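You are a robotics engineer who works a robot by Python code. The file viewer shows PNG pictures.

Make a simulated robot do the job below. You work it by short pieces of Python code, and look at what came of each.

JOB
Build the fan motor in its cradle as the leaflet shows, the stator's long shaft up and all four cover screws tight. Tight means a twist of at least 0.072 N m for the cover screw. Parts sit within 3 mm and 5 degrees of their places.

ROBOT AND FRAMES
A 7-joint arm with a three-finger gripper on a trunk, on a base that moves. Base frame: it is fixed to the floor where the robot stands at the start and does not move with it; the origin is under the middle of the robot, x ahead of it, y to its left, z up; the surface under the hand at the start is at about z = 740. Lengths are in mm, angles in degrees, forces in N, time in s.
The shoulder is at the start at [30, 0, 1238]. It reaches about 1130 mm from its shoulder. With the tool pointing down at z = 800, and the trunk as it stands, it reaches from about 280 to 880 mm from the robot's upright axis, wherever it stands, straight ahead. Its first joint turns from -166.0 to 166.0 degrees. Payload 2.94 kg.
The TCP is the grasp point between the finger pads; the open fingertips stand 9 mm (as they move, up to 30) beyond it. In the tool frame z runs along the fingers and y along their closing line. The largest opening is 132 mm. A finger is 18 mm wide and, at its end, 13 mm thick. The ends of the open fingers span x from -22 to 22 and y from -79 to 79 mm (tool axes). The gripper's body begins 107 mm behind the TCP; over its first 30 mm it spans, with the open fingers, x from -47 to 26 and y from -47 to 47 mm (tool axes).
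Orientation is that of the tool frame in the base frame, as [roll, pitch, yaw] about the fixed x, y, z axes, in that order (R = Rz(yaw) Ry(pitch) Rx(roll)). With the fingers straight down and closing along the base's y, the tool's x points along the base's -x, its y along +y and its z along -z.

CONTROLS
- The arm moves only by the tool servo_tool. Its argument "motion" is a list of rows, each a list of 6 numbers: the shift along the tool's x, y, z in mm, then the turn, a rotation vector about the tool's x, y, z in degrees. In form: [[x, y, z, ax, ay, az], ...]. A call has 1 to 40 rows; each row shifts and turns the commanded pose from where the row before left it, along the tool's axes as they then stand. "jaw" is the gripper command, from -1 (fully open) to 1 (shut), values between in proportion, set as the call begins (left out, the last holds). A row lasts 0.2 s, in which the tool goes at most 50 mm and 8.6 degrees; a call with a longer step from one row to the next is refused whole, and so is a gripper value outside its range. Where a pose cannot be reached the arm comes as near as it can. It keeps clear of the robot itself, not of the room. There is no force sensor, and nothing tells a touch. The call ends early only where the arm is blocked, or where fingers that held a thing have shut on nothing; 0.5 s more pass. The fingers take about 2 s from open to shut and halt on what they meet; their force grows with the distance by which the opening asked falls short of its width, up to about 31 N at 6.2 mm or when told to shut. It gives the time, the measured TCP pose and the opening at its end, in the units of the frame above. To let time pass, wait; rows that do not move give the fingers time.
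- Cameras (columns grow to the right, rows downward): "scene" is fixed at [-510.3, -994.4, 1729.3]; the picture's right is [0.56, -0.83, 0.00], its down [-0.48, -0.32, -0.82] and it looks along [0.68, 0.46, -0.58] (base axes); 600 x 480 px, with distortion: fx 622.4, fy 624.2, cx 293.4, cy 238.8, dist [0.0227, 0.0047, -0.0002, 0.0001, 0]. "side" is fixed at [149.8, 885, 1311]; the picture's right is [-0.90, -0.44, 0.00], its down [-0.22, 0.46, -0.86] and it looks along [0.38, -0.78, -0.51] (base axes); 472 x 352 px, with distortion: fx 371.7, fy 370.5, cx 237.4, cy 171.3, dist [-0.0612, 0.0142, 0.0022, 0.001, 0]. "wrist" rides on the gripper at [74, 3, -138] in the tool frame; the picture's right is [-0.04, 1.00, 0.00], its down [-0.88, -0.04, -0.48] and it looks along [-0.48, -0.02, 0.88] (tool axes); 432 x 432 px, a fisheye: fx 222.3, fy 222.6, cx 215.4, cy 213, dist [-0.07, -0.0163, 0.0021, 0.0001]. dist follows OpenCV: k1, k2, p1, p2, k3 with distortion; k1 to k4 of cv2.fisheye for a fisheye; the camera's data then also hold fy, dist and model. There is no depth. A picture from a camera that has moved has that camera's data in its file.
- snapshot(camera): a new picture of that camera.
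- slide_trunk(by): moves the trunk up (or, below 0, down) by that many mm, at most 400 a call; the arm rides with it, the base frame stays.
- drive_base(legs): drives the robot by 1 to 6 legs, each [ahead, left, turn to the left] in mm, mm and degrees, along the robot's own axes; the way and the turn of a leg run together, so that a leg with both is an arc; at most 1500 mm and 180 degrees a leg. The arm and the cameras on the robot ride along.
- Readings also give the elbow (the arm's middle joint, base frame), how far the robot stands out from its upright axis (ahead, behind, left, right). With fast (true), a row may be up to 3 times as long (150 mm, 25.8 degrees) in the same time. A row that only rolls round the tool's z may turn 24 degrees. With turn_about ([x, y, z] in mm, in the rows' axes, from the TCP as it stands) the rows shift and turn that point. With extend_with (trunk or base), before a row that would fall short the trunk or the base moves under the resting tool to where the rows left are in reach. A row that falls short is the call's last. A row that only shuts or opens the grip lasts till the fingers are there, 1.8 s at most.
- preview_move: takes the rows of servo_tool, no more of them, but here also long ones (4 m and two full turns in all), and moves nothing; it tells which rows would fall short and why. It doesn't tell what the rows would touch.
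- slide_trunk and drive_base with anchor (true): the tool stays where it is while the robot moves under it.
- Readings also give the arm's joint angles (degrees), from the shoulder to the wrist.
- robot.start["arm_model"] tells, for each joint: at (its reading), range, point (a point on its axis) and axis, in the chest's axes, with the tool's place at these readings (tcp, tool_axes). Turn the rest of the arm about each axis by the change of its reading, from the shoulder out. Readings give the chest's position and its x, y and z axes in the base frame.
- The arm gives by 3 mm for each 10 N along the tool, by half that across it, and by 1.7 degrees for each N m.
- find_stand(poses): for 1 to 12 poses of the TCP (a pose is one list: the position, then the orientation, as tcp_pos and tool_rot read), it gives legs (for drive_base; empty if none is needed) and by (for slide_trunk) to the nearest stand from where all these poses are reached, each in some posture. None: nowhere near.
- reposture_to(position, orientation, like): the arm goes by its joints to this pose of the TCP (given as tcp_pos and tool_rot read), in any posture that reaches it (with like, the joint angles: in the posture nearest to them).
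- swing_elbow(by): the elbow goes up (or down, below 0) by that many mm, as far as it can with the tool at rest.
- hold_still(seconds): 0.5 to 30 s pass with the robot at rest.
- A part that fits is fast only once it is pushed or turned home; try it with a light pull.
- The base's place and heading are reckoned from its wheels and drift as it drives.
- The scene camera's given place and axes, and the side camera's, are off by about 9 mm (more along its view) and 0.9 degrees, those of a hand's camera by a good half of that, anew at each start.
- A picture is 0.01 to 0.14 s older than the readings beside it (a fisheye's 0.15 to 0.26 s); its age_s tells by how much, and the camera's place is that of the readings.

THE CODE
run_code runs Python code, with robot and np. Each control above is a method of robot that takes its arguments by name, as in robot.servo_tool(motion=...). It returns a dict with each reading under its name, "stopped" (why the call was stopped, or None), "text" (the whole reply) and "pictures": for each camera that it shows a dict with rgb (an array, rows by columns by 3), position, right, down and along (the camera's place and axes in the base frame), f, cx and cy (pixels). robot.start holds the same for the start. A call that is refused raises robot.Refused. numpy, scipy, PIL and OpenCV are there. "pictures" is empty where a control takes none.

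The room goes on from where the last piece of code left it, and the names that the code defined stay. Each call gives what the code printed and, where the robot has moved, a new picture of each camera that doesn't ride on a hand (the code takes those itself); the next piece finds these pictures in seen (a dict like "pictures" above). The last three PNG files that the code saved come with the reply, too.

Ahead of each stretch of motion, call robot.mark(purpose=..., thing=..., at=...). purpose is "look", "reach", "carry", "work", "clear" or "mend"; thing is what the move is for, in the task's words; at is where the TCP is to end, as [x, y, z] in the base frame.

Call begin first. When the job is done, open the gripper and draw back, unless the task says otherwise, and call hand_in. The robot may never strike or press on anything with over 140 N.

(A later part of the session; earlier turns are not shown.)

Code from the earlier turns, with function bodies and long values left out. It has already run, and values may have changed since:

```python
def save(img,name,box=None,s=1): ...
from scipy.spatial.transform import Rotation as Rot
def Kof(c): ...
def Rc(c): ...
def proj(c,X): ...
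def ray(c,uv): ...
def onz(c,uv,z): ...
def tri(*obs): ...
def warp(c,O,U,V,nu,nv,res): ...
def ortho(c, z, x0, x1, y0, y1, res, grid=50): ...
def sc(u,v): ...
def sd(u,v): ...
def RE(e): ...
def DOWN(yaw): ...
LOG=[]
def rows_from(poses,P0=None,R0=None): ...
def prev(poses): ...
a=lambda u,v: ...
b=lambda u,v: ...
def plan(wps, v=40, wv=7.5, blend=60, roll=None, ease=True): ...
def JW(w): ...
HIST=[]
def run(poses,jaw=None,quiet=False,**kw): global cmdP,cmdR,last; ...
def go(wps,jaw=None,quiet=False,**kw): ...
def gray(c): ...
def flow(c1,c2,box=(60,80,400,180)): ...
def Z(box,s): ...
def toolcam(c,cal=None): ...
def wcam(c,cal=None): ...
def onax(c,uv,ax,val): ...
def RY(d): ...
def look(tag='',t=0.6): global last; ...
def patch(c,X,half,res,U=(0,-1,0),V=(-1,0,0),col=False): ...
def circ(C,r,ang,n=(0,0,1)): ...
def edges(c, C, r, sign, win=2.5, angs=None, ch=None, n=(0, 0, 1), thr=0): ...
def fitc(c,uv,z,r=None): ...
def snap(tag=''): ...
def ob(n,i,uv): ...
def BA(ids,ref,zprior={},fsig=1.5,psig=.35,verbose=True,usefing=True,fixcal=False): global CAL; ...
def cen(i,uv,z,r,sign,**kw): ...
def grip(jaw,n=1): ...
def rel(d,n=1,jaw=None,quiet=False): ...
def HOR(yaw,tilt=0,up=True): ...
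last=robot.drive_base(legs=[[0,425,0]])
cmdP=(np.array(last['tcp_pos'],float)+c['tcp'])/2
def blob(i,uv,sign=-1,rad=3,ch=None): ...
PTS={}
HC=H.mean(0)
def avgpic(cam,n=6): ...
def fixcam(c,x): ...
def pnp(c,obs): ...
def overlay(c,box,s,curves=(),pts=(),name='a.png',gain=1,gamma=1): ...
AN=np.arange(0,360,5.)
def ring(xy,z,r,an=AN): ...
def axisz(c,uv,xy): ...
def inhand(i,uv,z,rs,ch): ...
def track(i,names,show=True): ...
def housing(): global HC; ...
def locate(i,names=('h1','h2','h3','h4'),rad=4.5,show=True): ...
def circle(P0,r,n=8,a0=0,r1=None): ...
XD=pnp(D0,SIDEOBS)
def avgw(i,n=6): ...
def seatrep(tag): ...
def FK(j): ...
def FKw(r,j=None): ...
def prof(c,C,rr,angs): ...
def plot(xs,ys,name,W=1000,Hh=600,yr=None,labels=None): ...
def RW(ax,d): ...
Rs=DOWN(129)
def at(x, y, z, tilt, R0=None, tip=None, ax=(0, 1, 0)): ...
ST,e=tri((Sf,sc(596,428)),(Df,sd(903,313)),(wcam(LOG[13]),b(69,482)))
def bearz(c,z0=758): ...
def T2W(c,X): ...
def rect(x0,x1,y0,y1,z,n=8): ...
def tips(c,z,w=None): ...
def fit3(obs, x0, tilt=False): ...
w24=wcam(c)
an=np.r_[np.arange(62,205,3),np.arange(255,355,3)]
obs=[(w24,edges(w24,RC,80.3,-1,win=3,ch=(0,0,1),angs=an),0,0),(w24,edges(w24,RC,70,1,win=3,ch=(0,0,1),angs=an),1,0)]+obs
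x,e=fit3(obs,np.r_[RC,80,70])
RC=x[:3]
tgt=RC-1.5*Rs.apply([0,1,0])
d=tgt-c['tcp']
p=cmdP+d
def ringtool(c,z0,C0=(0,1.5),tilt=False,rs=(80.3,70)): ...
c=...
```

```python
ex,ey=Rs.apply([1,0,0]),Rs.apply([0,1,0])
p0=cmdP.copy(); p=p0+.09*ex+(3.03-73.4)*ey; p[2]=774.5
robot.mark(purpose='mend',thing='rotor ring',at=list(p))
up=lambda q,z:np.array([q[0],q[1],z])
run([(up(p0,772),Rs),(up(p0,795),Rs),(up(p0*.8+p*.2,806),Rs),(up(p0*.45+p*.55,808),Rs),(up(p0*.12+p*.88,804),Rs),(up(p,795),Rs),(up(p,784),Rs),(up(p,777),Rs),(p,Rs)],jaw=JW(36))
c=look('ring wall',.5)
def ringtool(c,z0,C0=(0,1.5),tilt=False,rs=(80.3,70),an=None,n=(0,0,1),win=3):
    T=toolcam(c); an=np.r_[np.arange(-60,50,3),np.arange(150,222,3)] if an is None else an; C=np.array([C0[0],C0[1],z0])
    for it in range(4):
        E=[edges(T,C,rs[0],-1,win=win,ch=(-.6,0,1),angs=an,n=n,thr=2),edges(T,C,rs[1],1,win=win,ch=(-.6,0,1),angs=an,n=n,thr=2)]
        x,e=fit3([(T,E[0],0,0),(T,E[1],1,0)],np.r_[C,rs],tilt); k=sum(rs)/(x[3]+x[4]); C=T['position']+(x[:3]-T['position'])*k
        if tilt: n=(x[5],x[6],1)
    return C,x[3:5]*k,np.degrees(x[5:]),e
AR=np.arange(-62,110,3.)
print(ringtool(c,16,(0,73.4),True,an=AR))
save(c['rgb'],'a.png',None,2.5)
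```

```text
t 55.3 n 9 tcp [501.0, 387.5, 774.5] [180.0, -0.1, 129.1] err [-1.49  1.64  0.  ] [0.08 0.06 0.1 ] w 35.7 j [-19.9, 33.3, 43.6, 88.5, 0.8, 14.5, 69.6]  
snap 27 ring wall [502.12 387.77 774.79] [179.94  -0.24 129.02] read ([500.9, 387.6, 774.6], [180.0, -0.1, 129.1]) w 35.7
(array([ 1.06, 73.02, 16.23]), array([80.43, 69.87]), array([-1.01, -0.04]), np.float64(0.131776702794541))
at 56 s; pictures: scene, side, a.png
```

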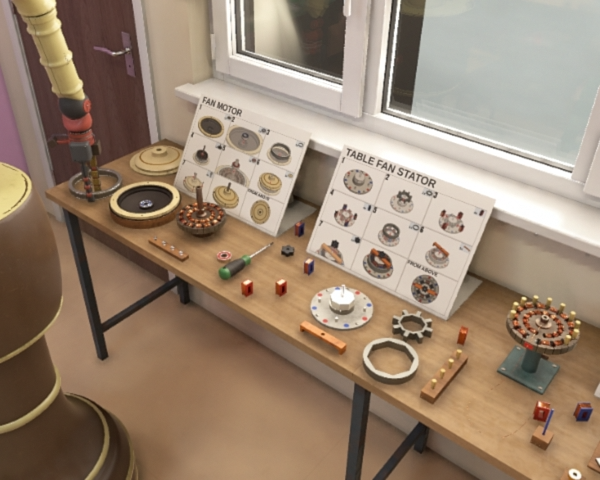

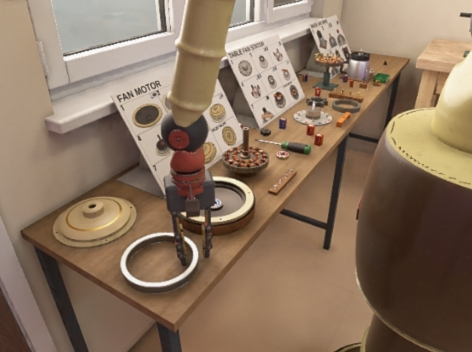

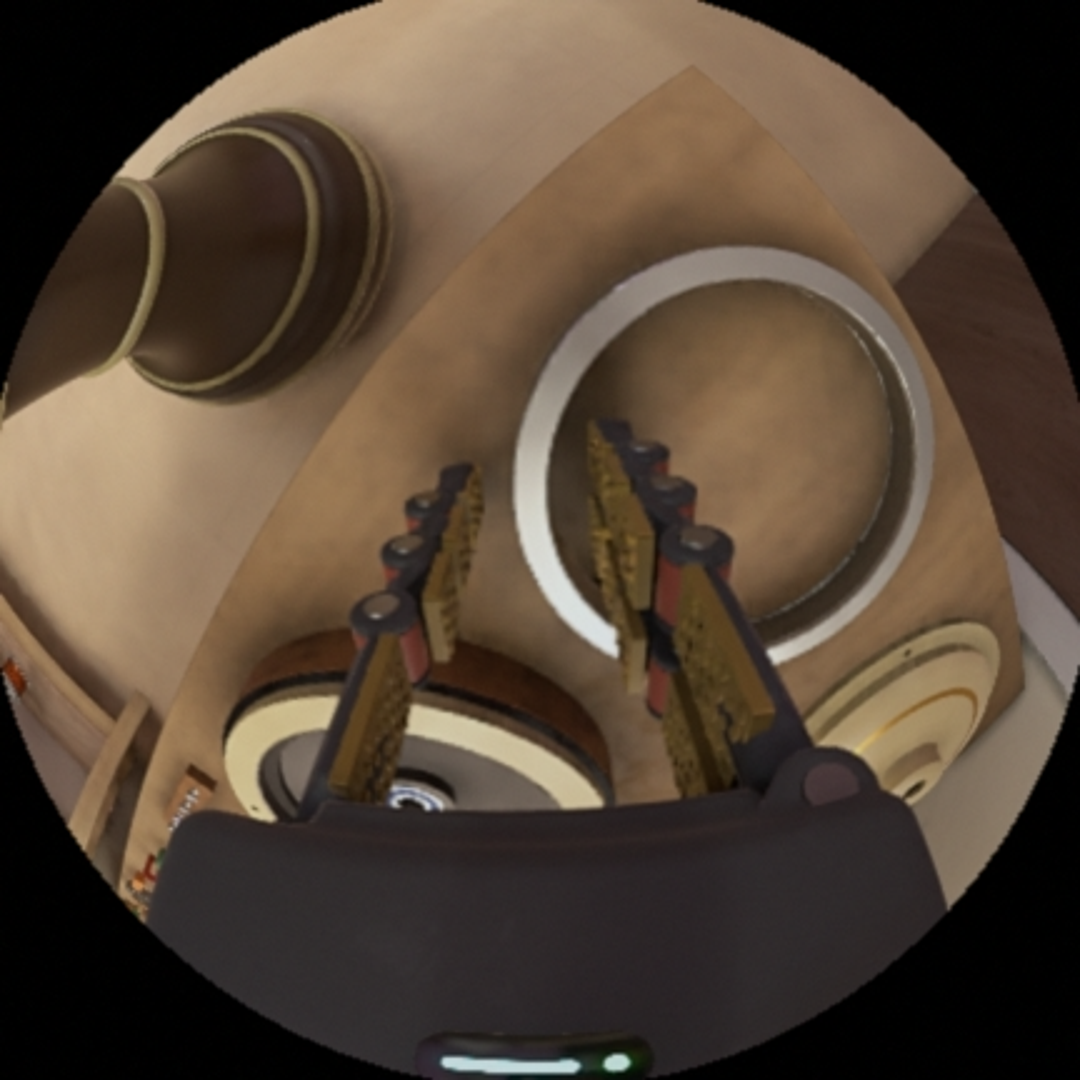

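```python
AR=np.r_[np.arange(-135,160,3.)]
print(ringtool(LOG[27],16,(0,73.4),True,an=AR))
robot.mark(purpose='reach',thing='rotor ring',at=list(cmdP))
grip(1)
robot.mark(purpose='carry',thing='rotor ring',at=list(cmdP+[0,0,22]))
run([(cmdP+[0,0,z],Rs) for z in (4,12,22)])
c=look('ring lifted',.5)
AR=np.r_[np.arange(-60,160,3.)]
print(ringtool(c,17,(0,73.4),True,an=AR,win=4)); print(last['chest position'],last['chest axes'][0])
save(c['rgb'],'a.png',None,2.5)
```

```text
(array([ 0.97, 72.94, 16.38]), array([80.32, 69.98]), array([-0.46,  0.08]), np.float64(0.13153325373805702))
t 57.0 n 1 tcp [500.7, 388.0, 774.8] [-179.9, -0.3, 129.3] err [-1.79  2.14  0.3 ] [0.17 0.27 0.3 ] w 13.5 j [-20.0, 33.3, 43.5, 88.5, 0.8, 14.6, 69.5]  
t 58.5 n 3 tcp [500.8, 386.8, 798.1] [-179.9, 0.0, 129.1] err [-1.69  0.94  1.6 ] [-0.06  0.08  0.1 ] w 14.0 j [-20.1, 30.3, 43.0, 90.5, -0.1, 15.9, 70.6]  
snap 28 ring lifted [500.79 386.65 796.81] [-179.93    0.09  129.14] read ([501.2, 386.3, 798.0], [-179.8, 0.0, 129.2]) w 14.0
(array([-0.91, 73.26, 20.73]), array([80.44, 69.86]), array([-0.65, -2.3 ]), np.float64(0.12451600574855398))
[7.7, 220.4, 1237.8] [1.0, -0.0066, -0.0055]
at 59 s; pictures: scene, side, a.png
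```

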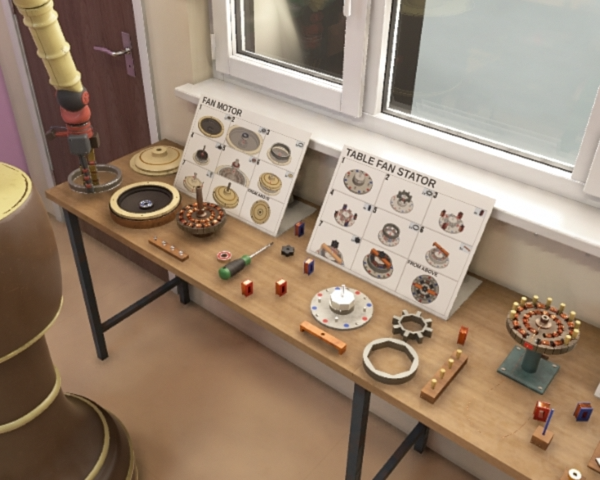

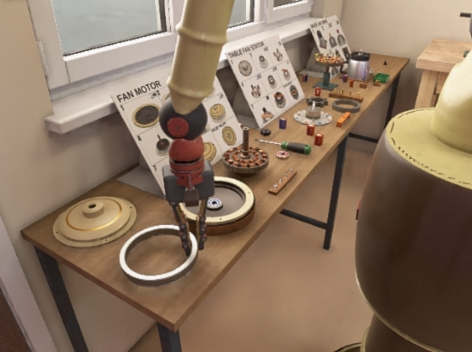

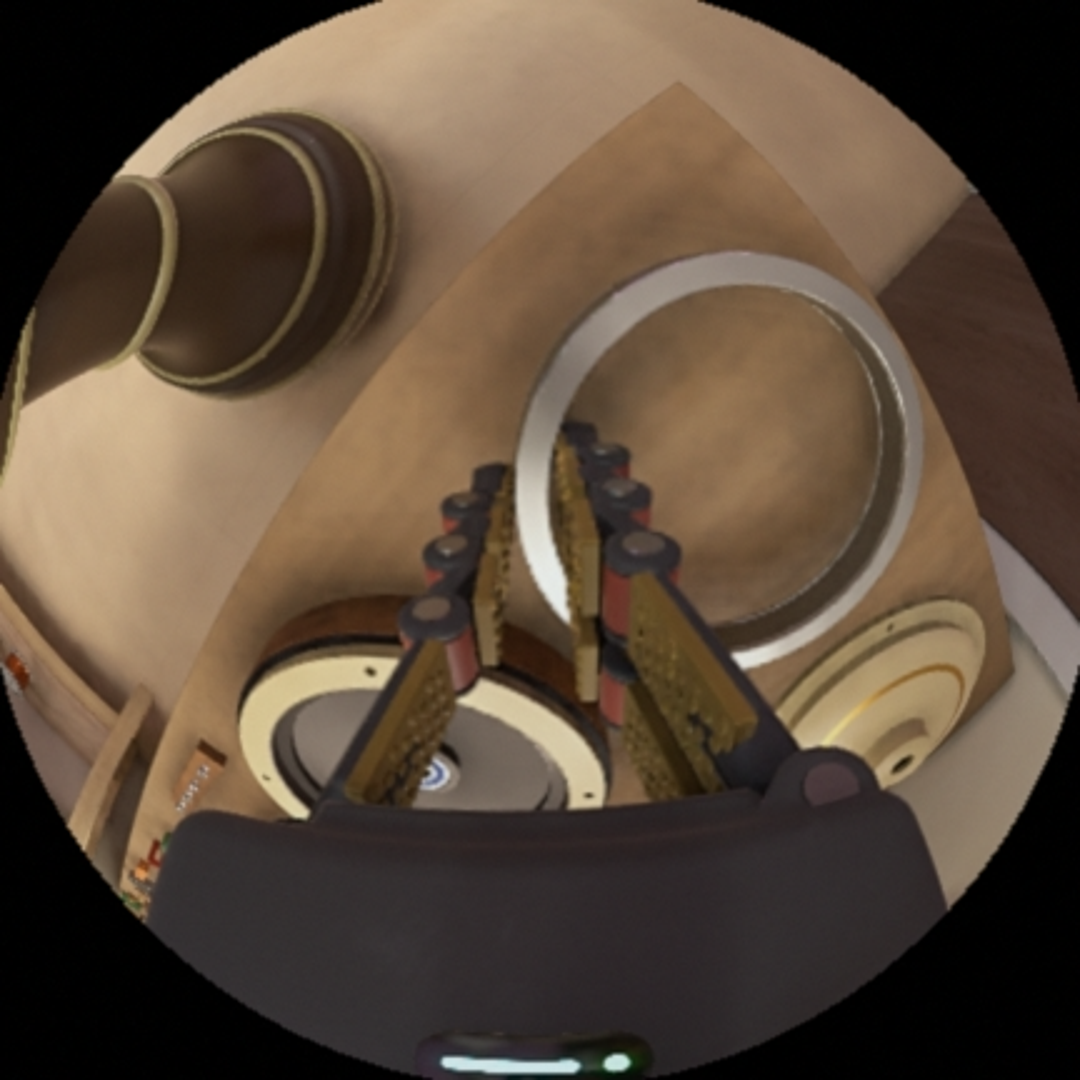

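```python
def RX(d): return Rot.from_euler('x',d,degrees=True)
Rr=DOWN(150)*RX(-3); Cr=np.array([-.9,73.3,20.7])
off=np.array([-1.2,1.2,.7])
tgt=np.array([HC[0],HC[1],805])-Rr.apply(Cr)
robot.mark(purpose='carry',thing='rotor ring',at=list(tgt))
go([(up(cmdP,852),DOWN(133)*RX(-1)),(up(tgt-off,852),DOWN(149)*RX(-3)),(tgt-off,Rr)],v=[20,32,12],blend=[20,30])
c=look('ring over housing',.5); avgw(c['id'],3)
locate(c['id'],('h1','h2'))
print(ringtool(c,20.7,(-.9,73.3),True,an=AR,win=3,n=(0,-.05,1)))
overlay(wcam(c),(120,60,400,310),4.2,[ring(HC,HC[2],81),ring(HC,HC[2],100),T2W(c,circ(Cr,80.3+0*AN,AN,(0,-.052,1))),T2W(c,circ(Cr,70+0*AN,AN,(0,-.052,1)))],[PTS[n] for n in ('h1','h2','h3','h4','s1','c1','ctop')]);
```

```text
t 62.5 n 15 tcp [510.2, 148.5, 821.0] [176.8, 0.2, 149.9] err [-2.33  1.27 -0.14] [ 0.07 -0.27 -0.1 ] w 14.0 j [9.6, 23.7, 47.3, 92.3, 11.1, 15.4, 9.4]  
snap 29 ring over housing [512.38 149.05 822.68] [176.79  -0.05 149.9 ] read ([510.3, 148.0, 821.3], [177.0, 0.0, 150.0]) w 14.0
loc 29 [510.55 147.26 821.9 ] corr [-0.8  -1.27 -0.09 -0.03  0.01  0.08] -cmd [-1.99  0.03  0.77] res [ 0.    0.11 -0.05 -0.13]
(array([-1.23, 73.46, 22.04]), array([80.3, 70. ]), array([-0.66, -2.4 ]), np.float64(0.13400175799376285))
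at 63 s; pictures: scene, side, a.png
```

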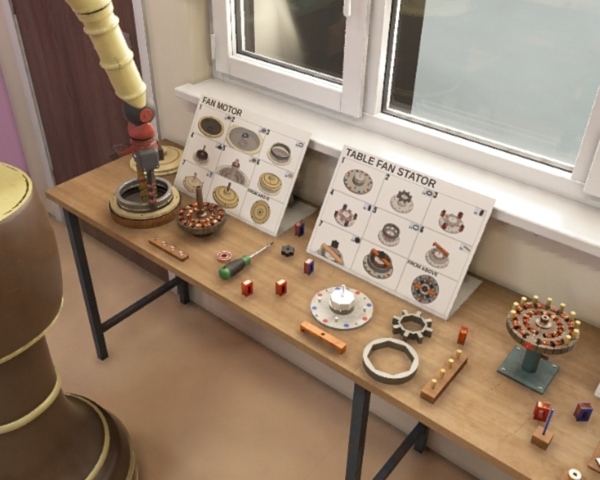

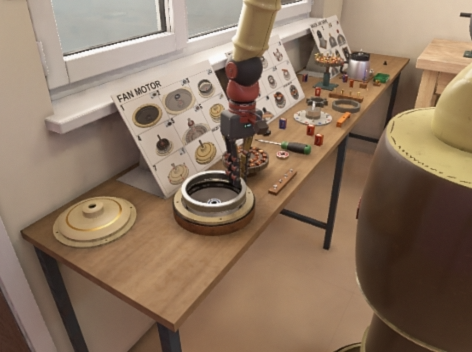

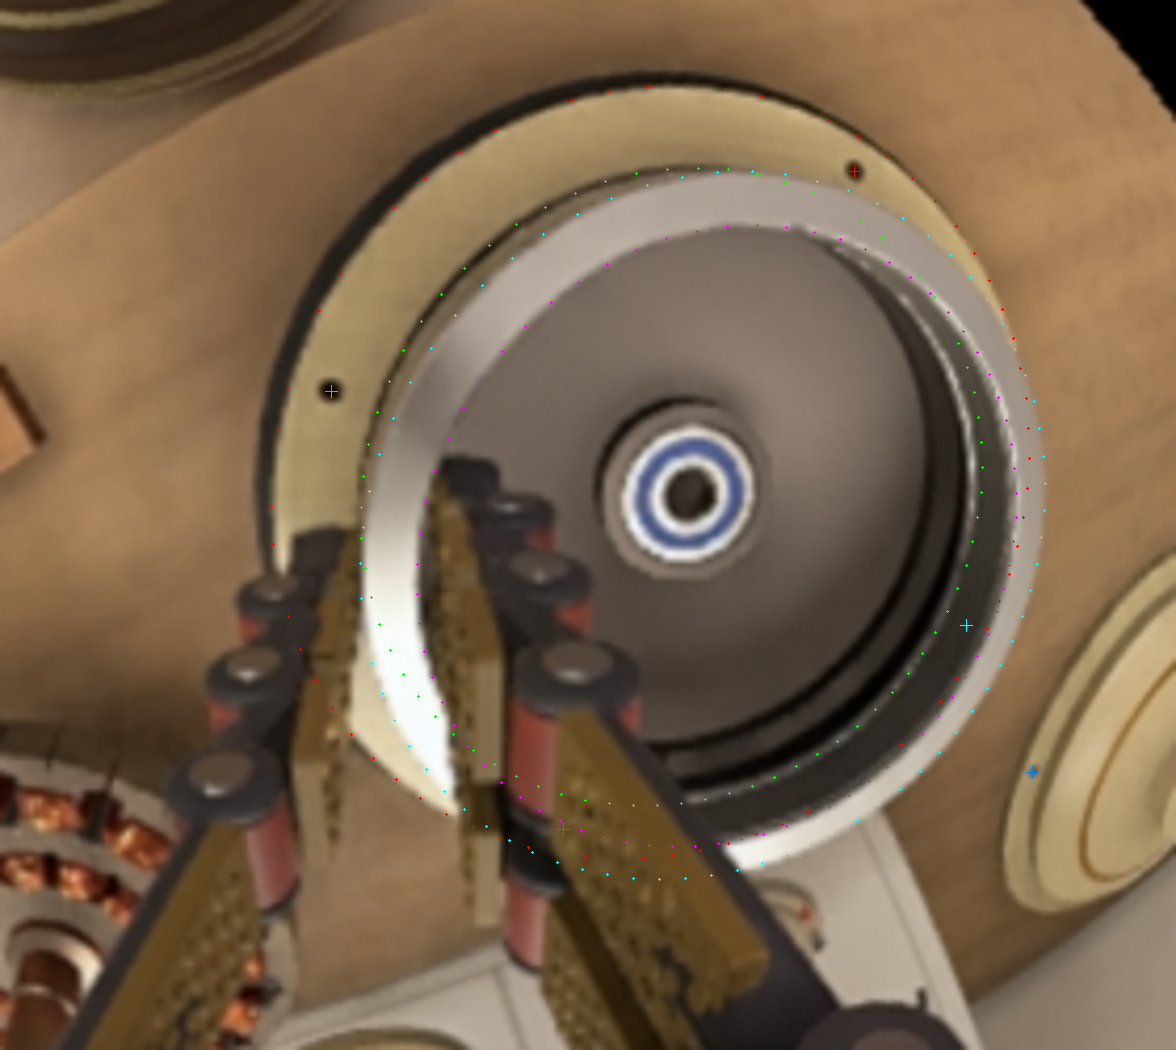

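```python
print(bearz(c))
def ringworld(c,C0,wang,dang):
    Dv=fixcam(avgpic('side',3),XD); w=wcam(c); C=np.array(C0,float); n=(0,0,1)
    for it in range(3):
        obs=[(w,edges(w,C,80.3,-1,win=3,ch=(-.6,0,1),angs=wang,n=n,thr=2),0,0),(w,edges(w,C,70,1,win=3,ch=(-.6,0,1),angs=wang,n=n,thr=2),1,0),(Dv,edges(Dv,C,80.6,-1,win=4,angs=dang,n=n,ch=(0,0,1),thr=4),2,0),(Dv,edges(Dv,C,69.6,1,win=4,angs=dang,n=n,ch=(0,0,1),thr=4),3,0)]
        x,e=fit3(obs,np.r_[C,80.3,70,80.5,69.7],True); C=x[:3]; n=(x[-2],x[-1],1)
    print('ring',x[:7],'tilt',np.degrees(x[-2:]),e,'off',C-HC)
    overlay(Dv,(165,160,265,245),11,[circ(C,80.3+0*AN,AN,n),circ(C,70+0*AN,AN,n),ring(HC,HC[2],81)],name='b.png',gamma=.8)
    return C,np.array(n)
C,n=ringworld(c,T2W(c,[-1.2,73.4,22]),150-np.arange(-125,165,3.),np.r_[np.arange(-70,215,3.)])
print(T2W(c,[-1.23,73.46,22.04]),c['rot'].inv().apply(C-c['tcp']))
```

```text
[(array([548.74, 212.03,  14.57]), (np.float64(756.9000000000129), np.float64(0.10889286175866698))), (array([548.93, 211.86,  10.45]), (np.float64(757.200000000013), np.float64(0.31395800596186685)))]
ring [548.79 211.04 804.64  80.25  70.01  80.64  69.58] tilt [-0.63 -0.05] 0.1320538884236937 off [-0.46 -1.27 29.74]
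[548.91 211.21 803.98] [-1.21 73.29 21.37]
at 63 s; pictures: b.png
```

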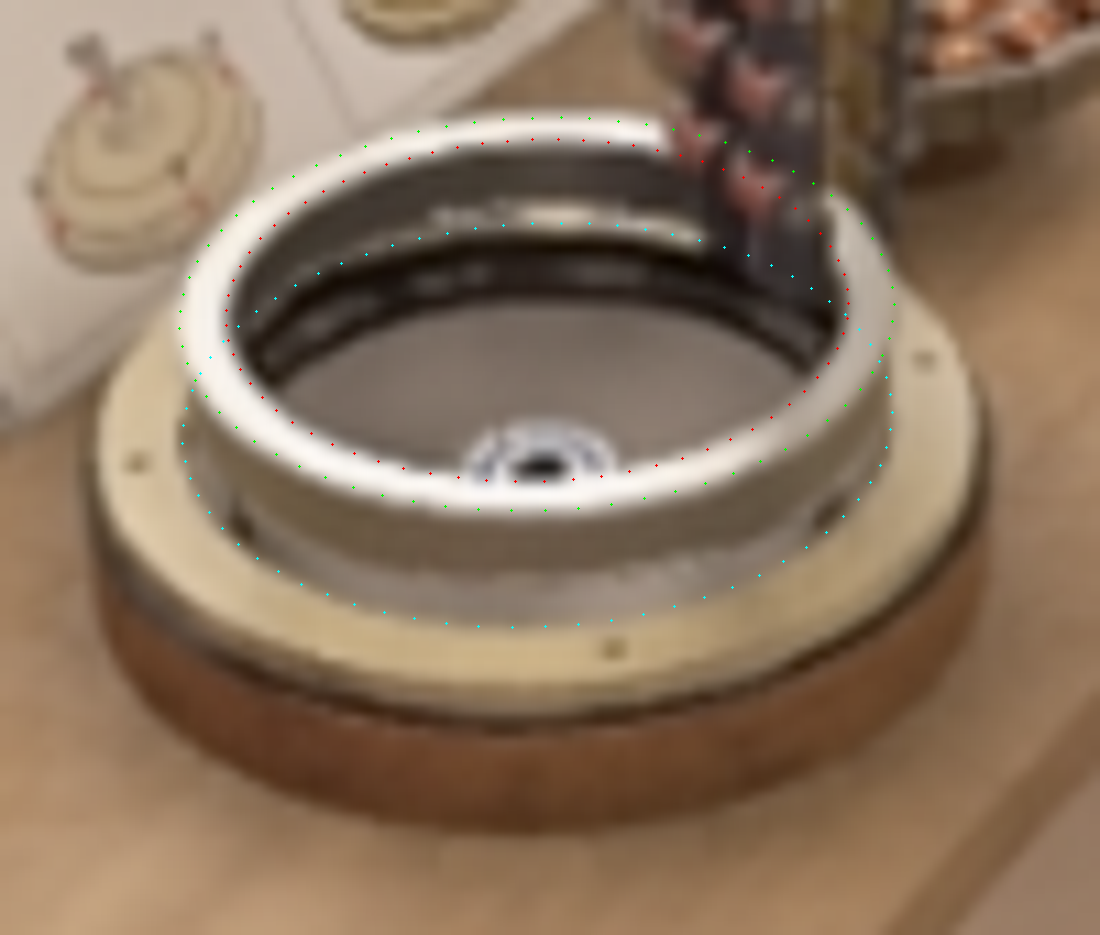

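```python
Cr=np.array([-1.2,73.35,21.6])
robot.mark(purpose='carry',thing='rotor ring',at=list(c['tcp']+[.4,1.2,-19]))
rel([.4,1.2,-7],2)
c=look('ring at rim',.5); locate(c['id'],('h1','h2')); C=T2W(c,Cr); print(C-HC, ringtool(c,21.6,(-1.2,73.3),True,an=AR,win=3,n=(0,-.05,1)))
d=HC-C; d[2]=0
if np.linalg.norm(d)<1.2:
    p=cmdP+d*.8
    run([(p+[0,0,-z],Rr) for z in (1.5,4,7,10,13)])
    c=look('ring in',.5); locate(c['id'],('h1','h2')); C=T2W(c,Cr); print(C-HC, ringtool(c,21.6,(-1.2,73.3),True,an=AR,win=3,n=(0,-.05,1)))
C,n=ringworld(c,C,150-np.arange(-125,165,3.),np.r_[np.arange(-70,215,3.)])
overlay(wcam(c),(120,60,400,310),4.2);
```

```text
t 64.6 n 2 tcp [511.2, 150.6, 814.4] [177.0, 0.0, 150.0] err [-1.73  2.17  0.26] [-0.  0.  0.] w 14.0 j [9.5, 24.7, 47.4, 91.5, 11.1, 15.4, 9.6]  
snap 30 ring at rim [512.38 149.08 815.3 ] [176.95  -0.03 149.97] read ([511.2, 150.7, 813.9], [177.0, 0.0, 150.0]) w 14.0
loc 30 [511.34 149.18 814.55] corr [-0.45 -0.71 -0.05 -0.    0.   -0.01] -cmd [-1.6   0.74  0.41] res [-0.04 -0.03  0.    0.03]
[ 0.36  0.67 21.97] (array([-1.19, 73.78, 22.59]), array([80.29, 70.01]), array([-0.99, -2.34]), np.float64(0.14300601587838063))
t 66.3 n 5 tcp [511.8, 148.3, 807.6] [176.6, 0.0, 150.0] err [-0.85  0.4   6.46] [ 0.35 -0.2   0.  ] w 13.7 j [9.7, 25.7, 47.9, 90.3, 12.5, 15.1, 7.9]  
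snap 31 ring in [511.01 150.05 806.98] [176.54  -0.15 149.96] read ([511.8, 148.3, 807.6], [176.6, -0.2, 150.0]) w 13.7
loc 31 [511.37 148.23 807.24] corr [-0.04 -0.95 -0.05 -0.01  0.    0.03] -cmd [-1.28  0.33  6.11] res [-0.    0.05 -0.03 -0.04]
[ 0.39 -0.14 15.18] (array([-0.82, 73.55, 20.68]), array([80.29, 70.01]), array([-1.45, -0.85]), np.float64(0.13480362988230798))
ring [549.22 212.06 792.06  80.28  70.08  80.63  69.64] tilt [-1.78 -1.32] 0.15201480846786272 off [-0.03 -0.25 17.16]
at 67 s; pictures: scene, side, b.png, a.png
```

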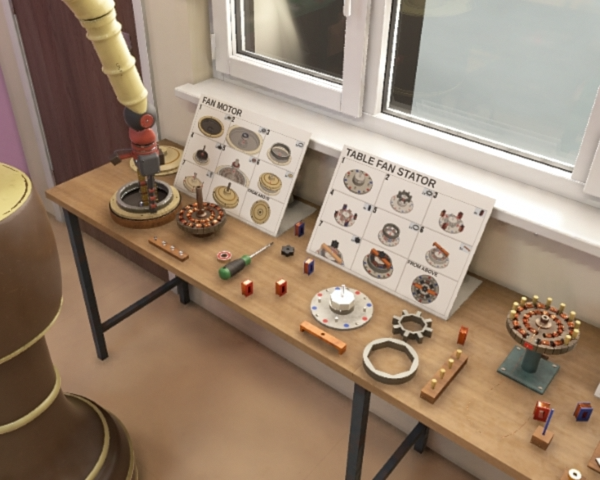

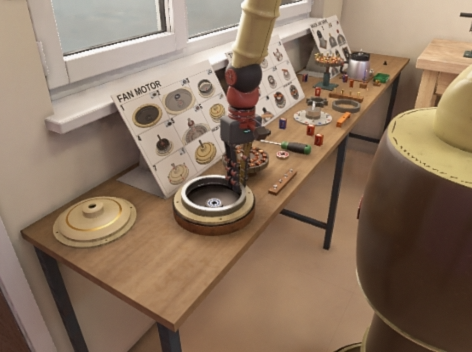

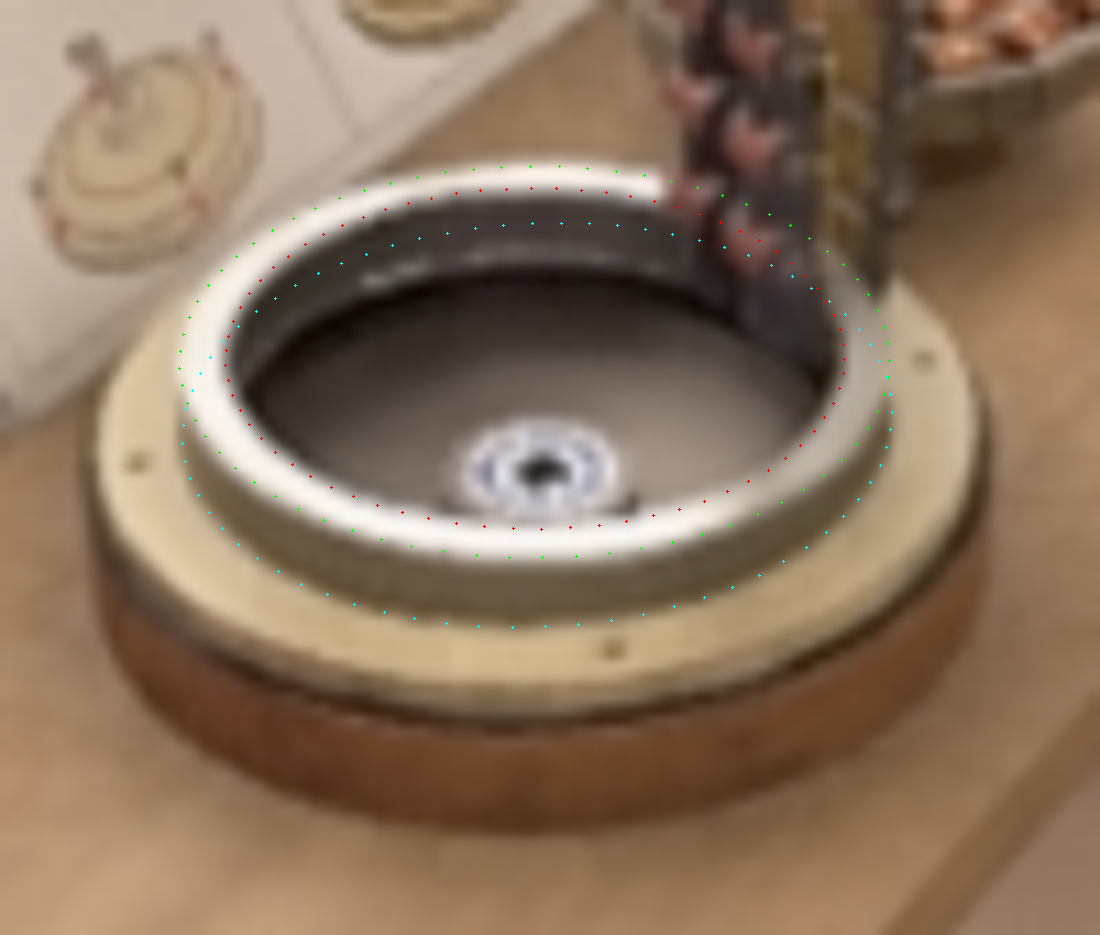

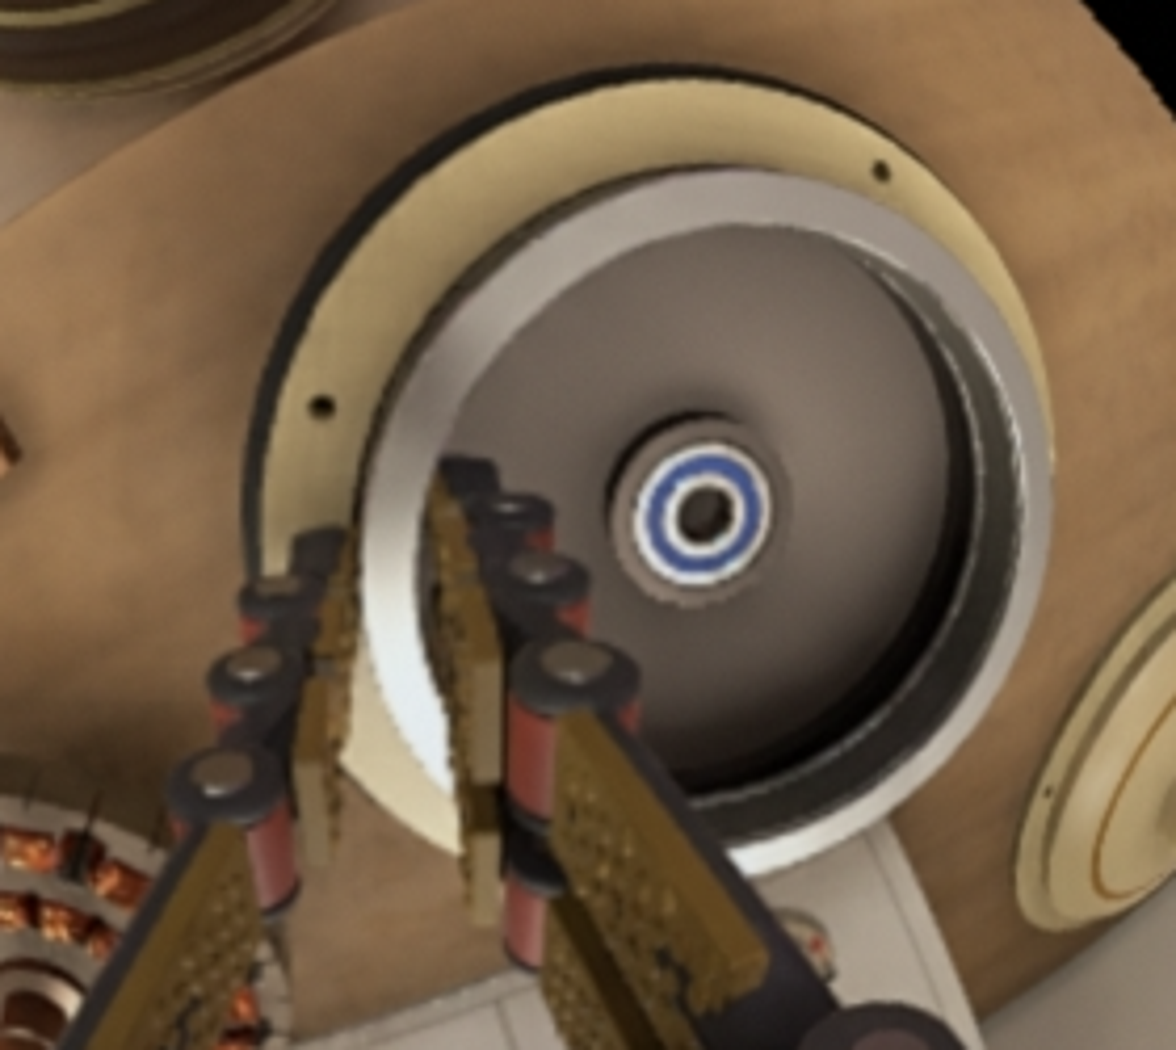

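```python
u37=np.array([np.cos(np.radians(37)),np.sin(np.radians(37)),0])
p=cmdP.copy()
robot.mark(purpose='work',thing='rotor ring',at=list(c['tcp']-1.5*u37))
run([(p+[0,0,4]-.5*u37,Rr),(p+[0,0,5.5]-1.5*u37,Rr),(p+[0,0,5.5]-2.2*u37,Rr)])
c=look('ring in 2',.5); locate(c['id'],('h1','h2'))
C,n=ringworld(c,C-[0,0,1],150-np.arange(-125,165,3.),np.r_[np.arange(-70,215,3.)])
```

```text
t 67.7 n 3 tcp [511.9, 148.9, 806.6] [177.0, 0.1, 150.0] err [ 1.01  2.33 -0.04] [-0.05 -0.09  0.  ] w 14.1 j [9.7, 25.5, 47.8, 90.8, 11.7, 14.8, 8.6]  
snap 32 ring in 2 [511.32 148.4  806.03] [176.82  -0.01 150.04] read ([511.8, 148.8, 806.6], [177.0, 0.1, 150.0]) w 14.1
loc 32 [511.13 147.69 807.  ] corr [-0.43 -0.91  0.68  0.    0.01  0.02] -cmd [0.24 1.11 0.37] res [-0.05  0.05  0.03 -0.05]
ring [548.74 211.66 790.46  80.09  69.95  80.51  69.54] tilt [-1.33  0.09] 0.15920085226678493 off [-0.51 -0.66 15.56]
at 68 s; pictures: scene, side, b.png
```

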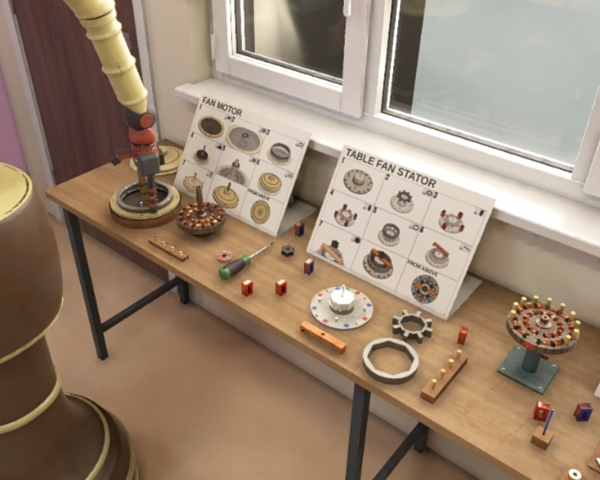

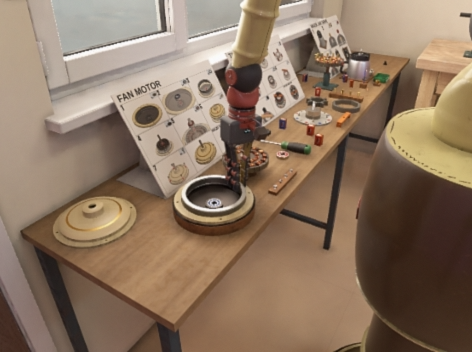

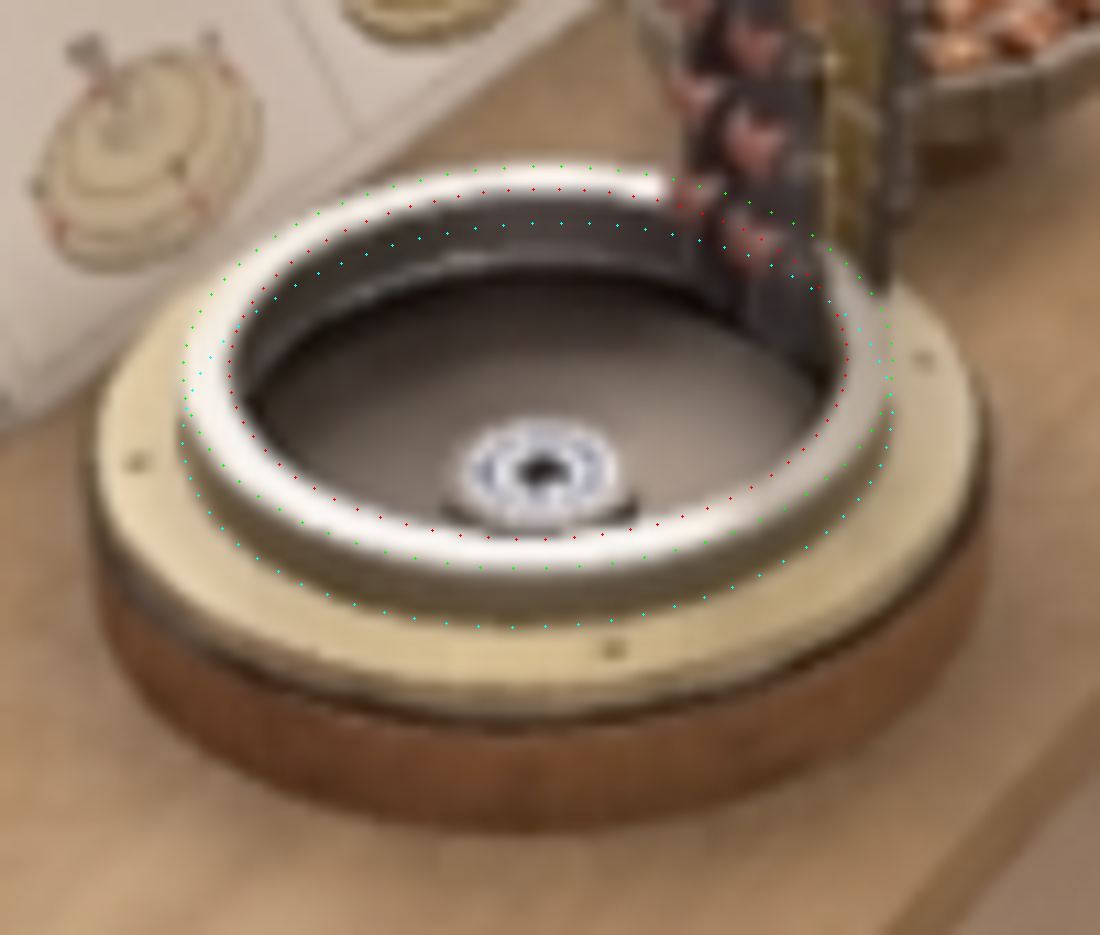

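```python
robot.mark(purpose='clear',thing='rotor ring',at=list(c['tcp']+[0,0,1]))
p=cmdP+[0,0,1]+.8*u37
run([(p,Rr)]*3,jaw=JW(26))
c=look('ring released',.5); locate(c['id'],('h1','h2'))
C,n=ringworld(c,HC+[0,0,10.5],150-np.arange(-125,165,3.),np.r_[np.arange(-70,215,3.)])
overlay(wcam(c),(120,60,400,310),4.2);
```

```text
t 68.9 n 3 tcp [511.2, 148.4, 809.6] [177.0, 0.0, 150.1] err [-0.33  1.35  1.96] [-0.   0.   0.1] w 25.6 j [9.6, 25.5, 47.6, 91.0, 11.0, 14.9, 9.4]  
snap 33 ring released [511.26 149.64 808.69] [176.8    0.03 149.93] read ([511.0, 147.8, 807.7], [177.0, 0.0, 150.1]) w 25.6
loc 33 [511.12 147.73 808.44] corr [-0.01 -0.99  0.24 -0.02  0.    0.08] -cmd [-0.41  0.68  0.8 ] res [ 0.02  0.13 -0.04 -0.14]
ring [549.02 211.88 785.29  79.97  69.87  80.4   69.42] tilt [-0.45  0.32] 0.15318534437463266 off [-0.23 -0.44 10.38]
at 69 s; pictures: scene, side, b.png, a.png
```

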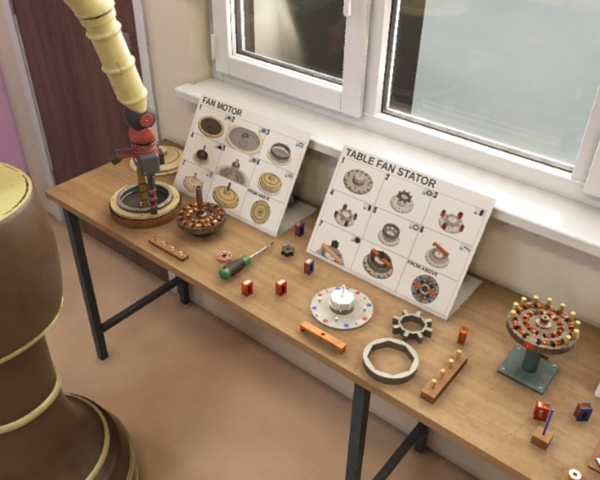

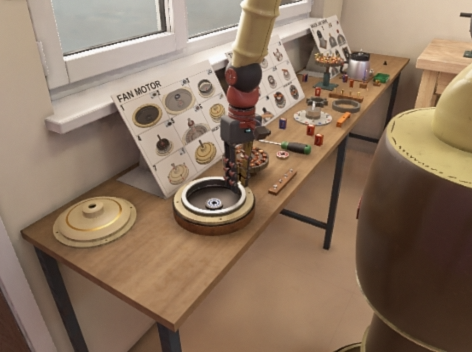

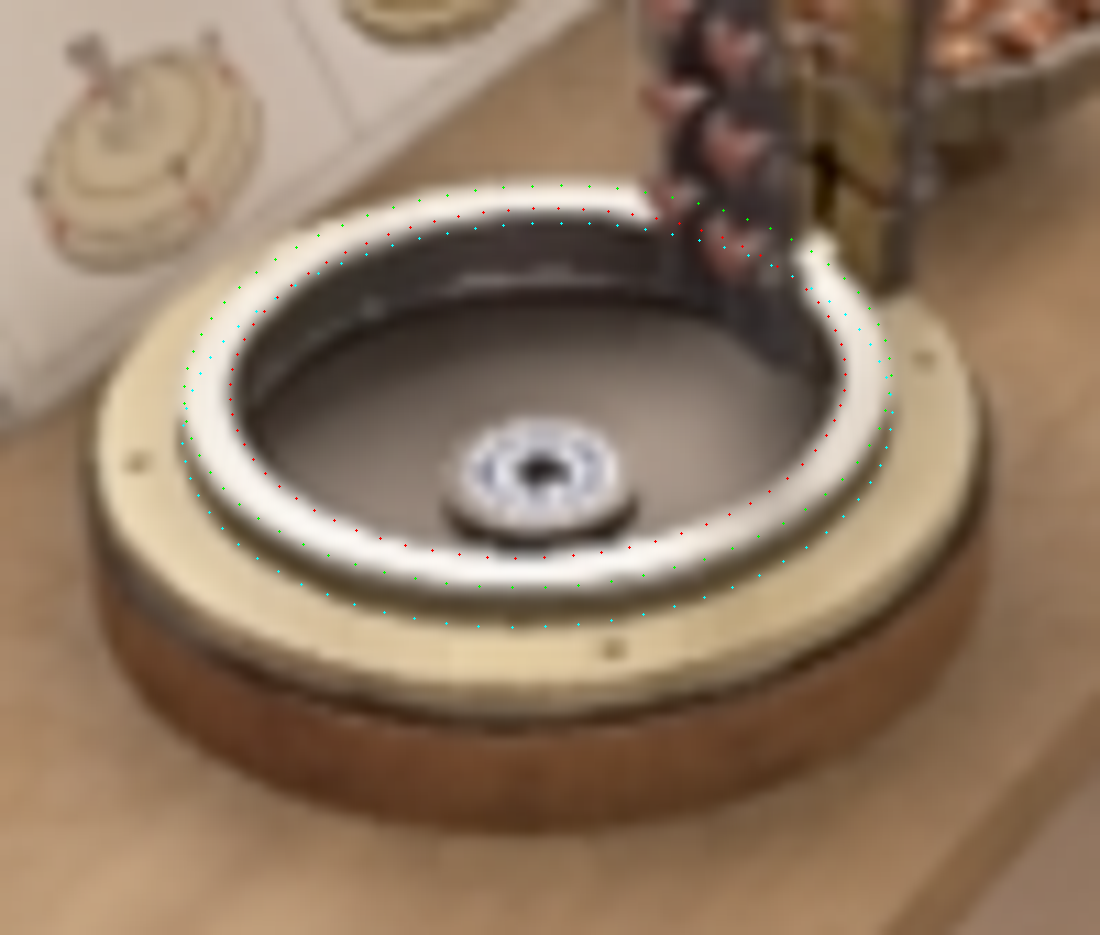

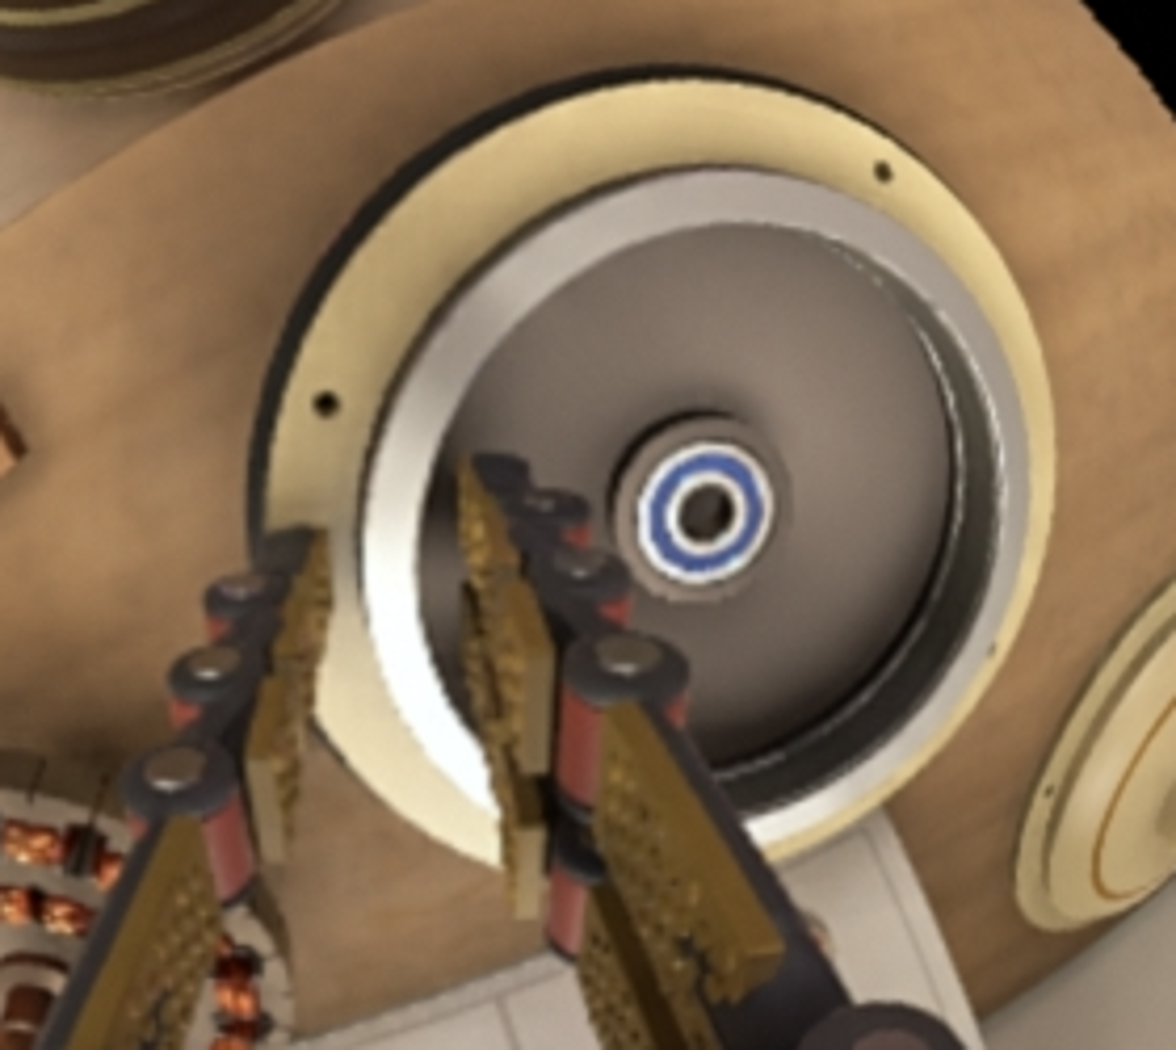

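```python
off=np.array([-1.,1.5,.7])
tgt=np.array([ST[0],ST[1],922])
robot.mark(purpose='reach',thing='stator',at=list(tgt))
go([(up(cmdP,932),DOWN(145)*RX(-1.5)),(up(tgt-off,940),Rs),(tgt-off,Rs)],jaw=JW(34),v=[35,40,15],blend=[55,15])
c=look('over stator',.5); c['tcp']=(c['tcp0']+c['read'][0])/2
overlay(wcam(c),(0,0,432,432),2.5,[ring(ST,ST[2],8,AN[::4]),ring(ST,788,68)],[PTS[n] for n in ('h1','h2','h3','h4','s1','s4','redb','sdtip','lf','knob')])
overlay(wcam(c),(150,90,290,230),7,[ring(ST,ST[2],8,AN[::4]),ring(ST,788,68),ring(ST,792,15,AN[::3])],name='b.png');
```

```text
t 72.5 n 10 tcp [557.8, 2.4, 922.8] [179.9, -0.1, 129.2] err [-0.96 -0.15  1.5 ] [ 0.14 -0.01  0.2 ] w 34.4 j [22.0, 23.8, 36.5, 86.7, 0.2, 32.8, 28.3]  
snap 34 over stator [558.72   3.02 920.13] [180.    -0.14 129.08] read ([558.3, 2.3, 919.7], [179.9, -0.1, 129.2]) w 34.4
at 73 s; pictures: scene, side, a.png, b.png
```

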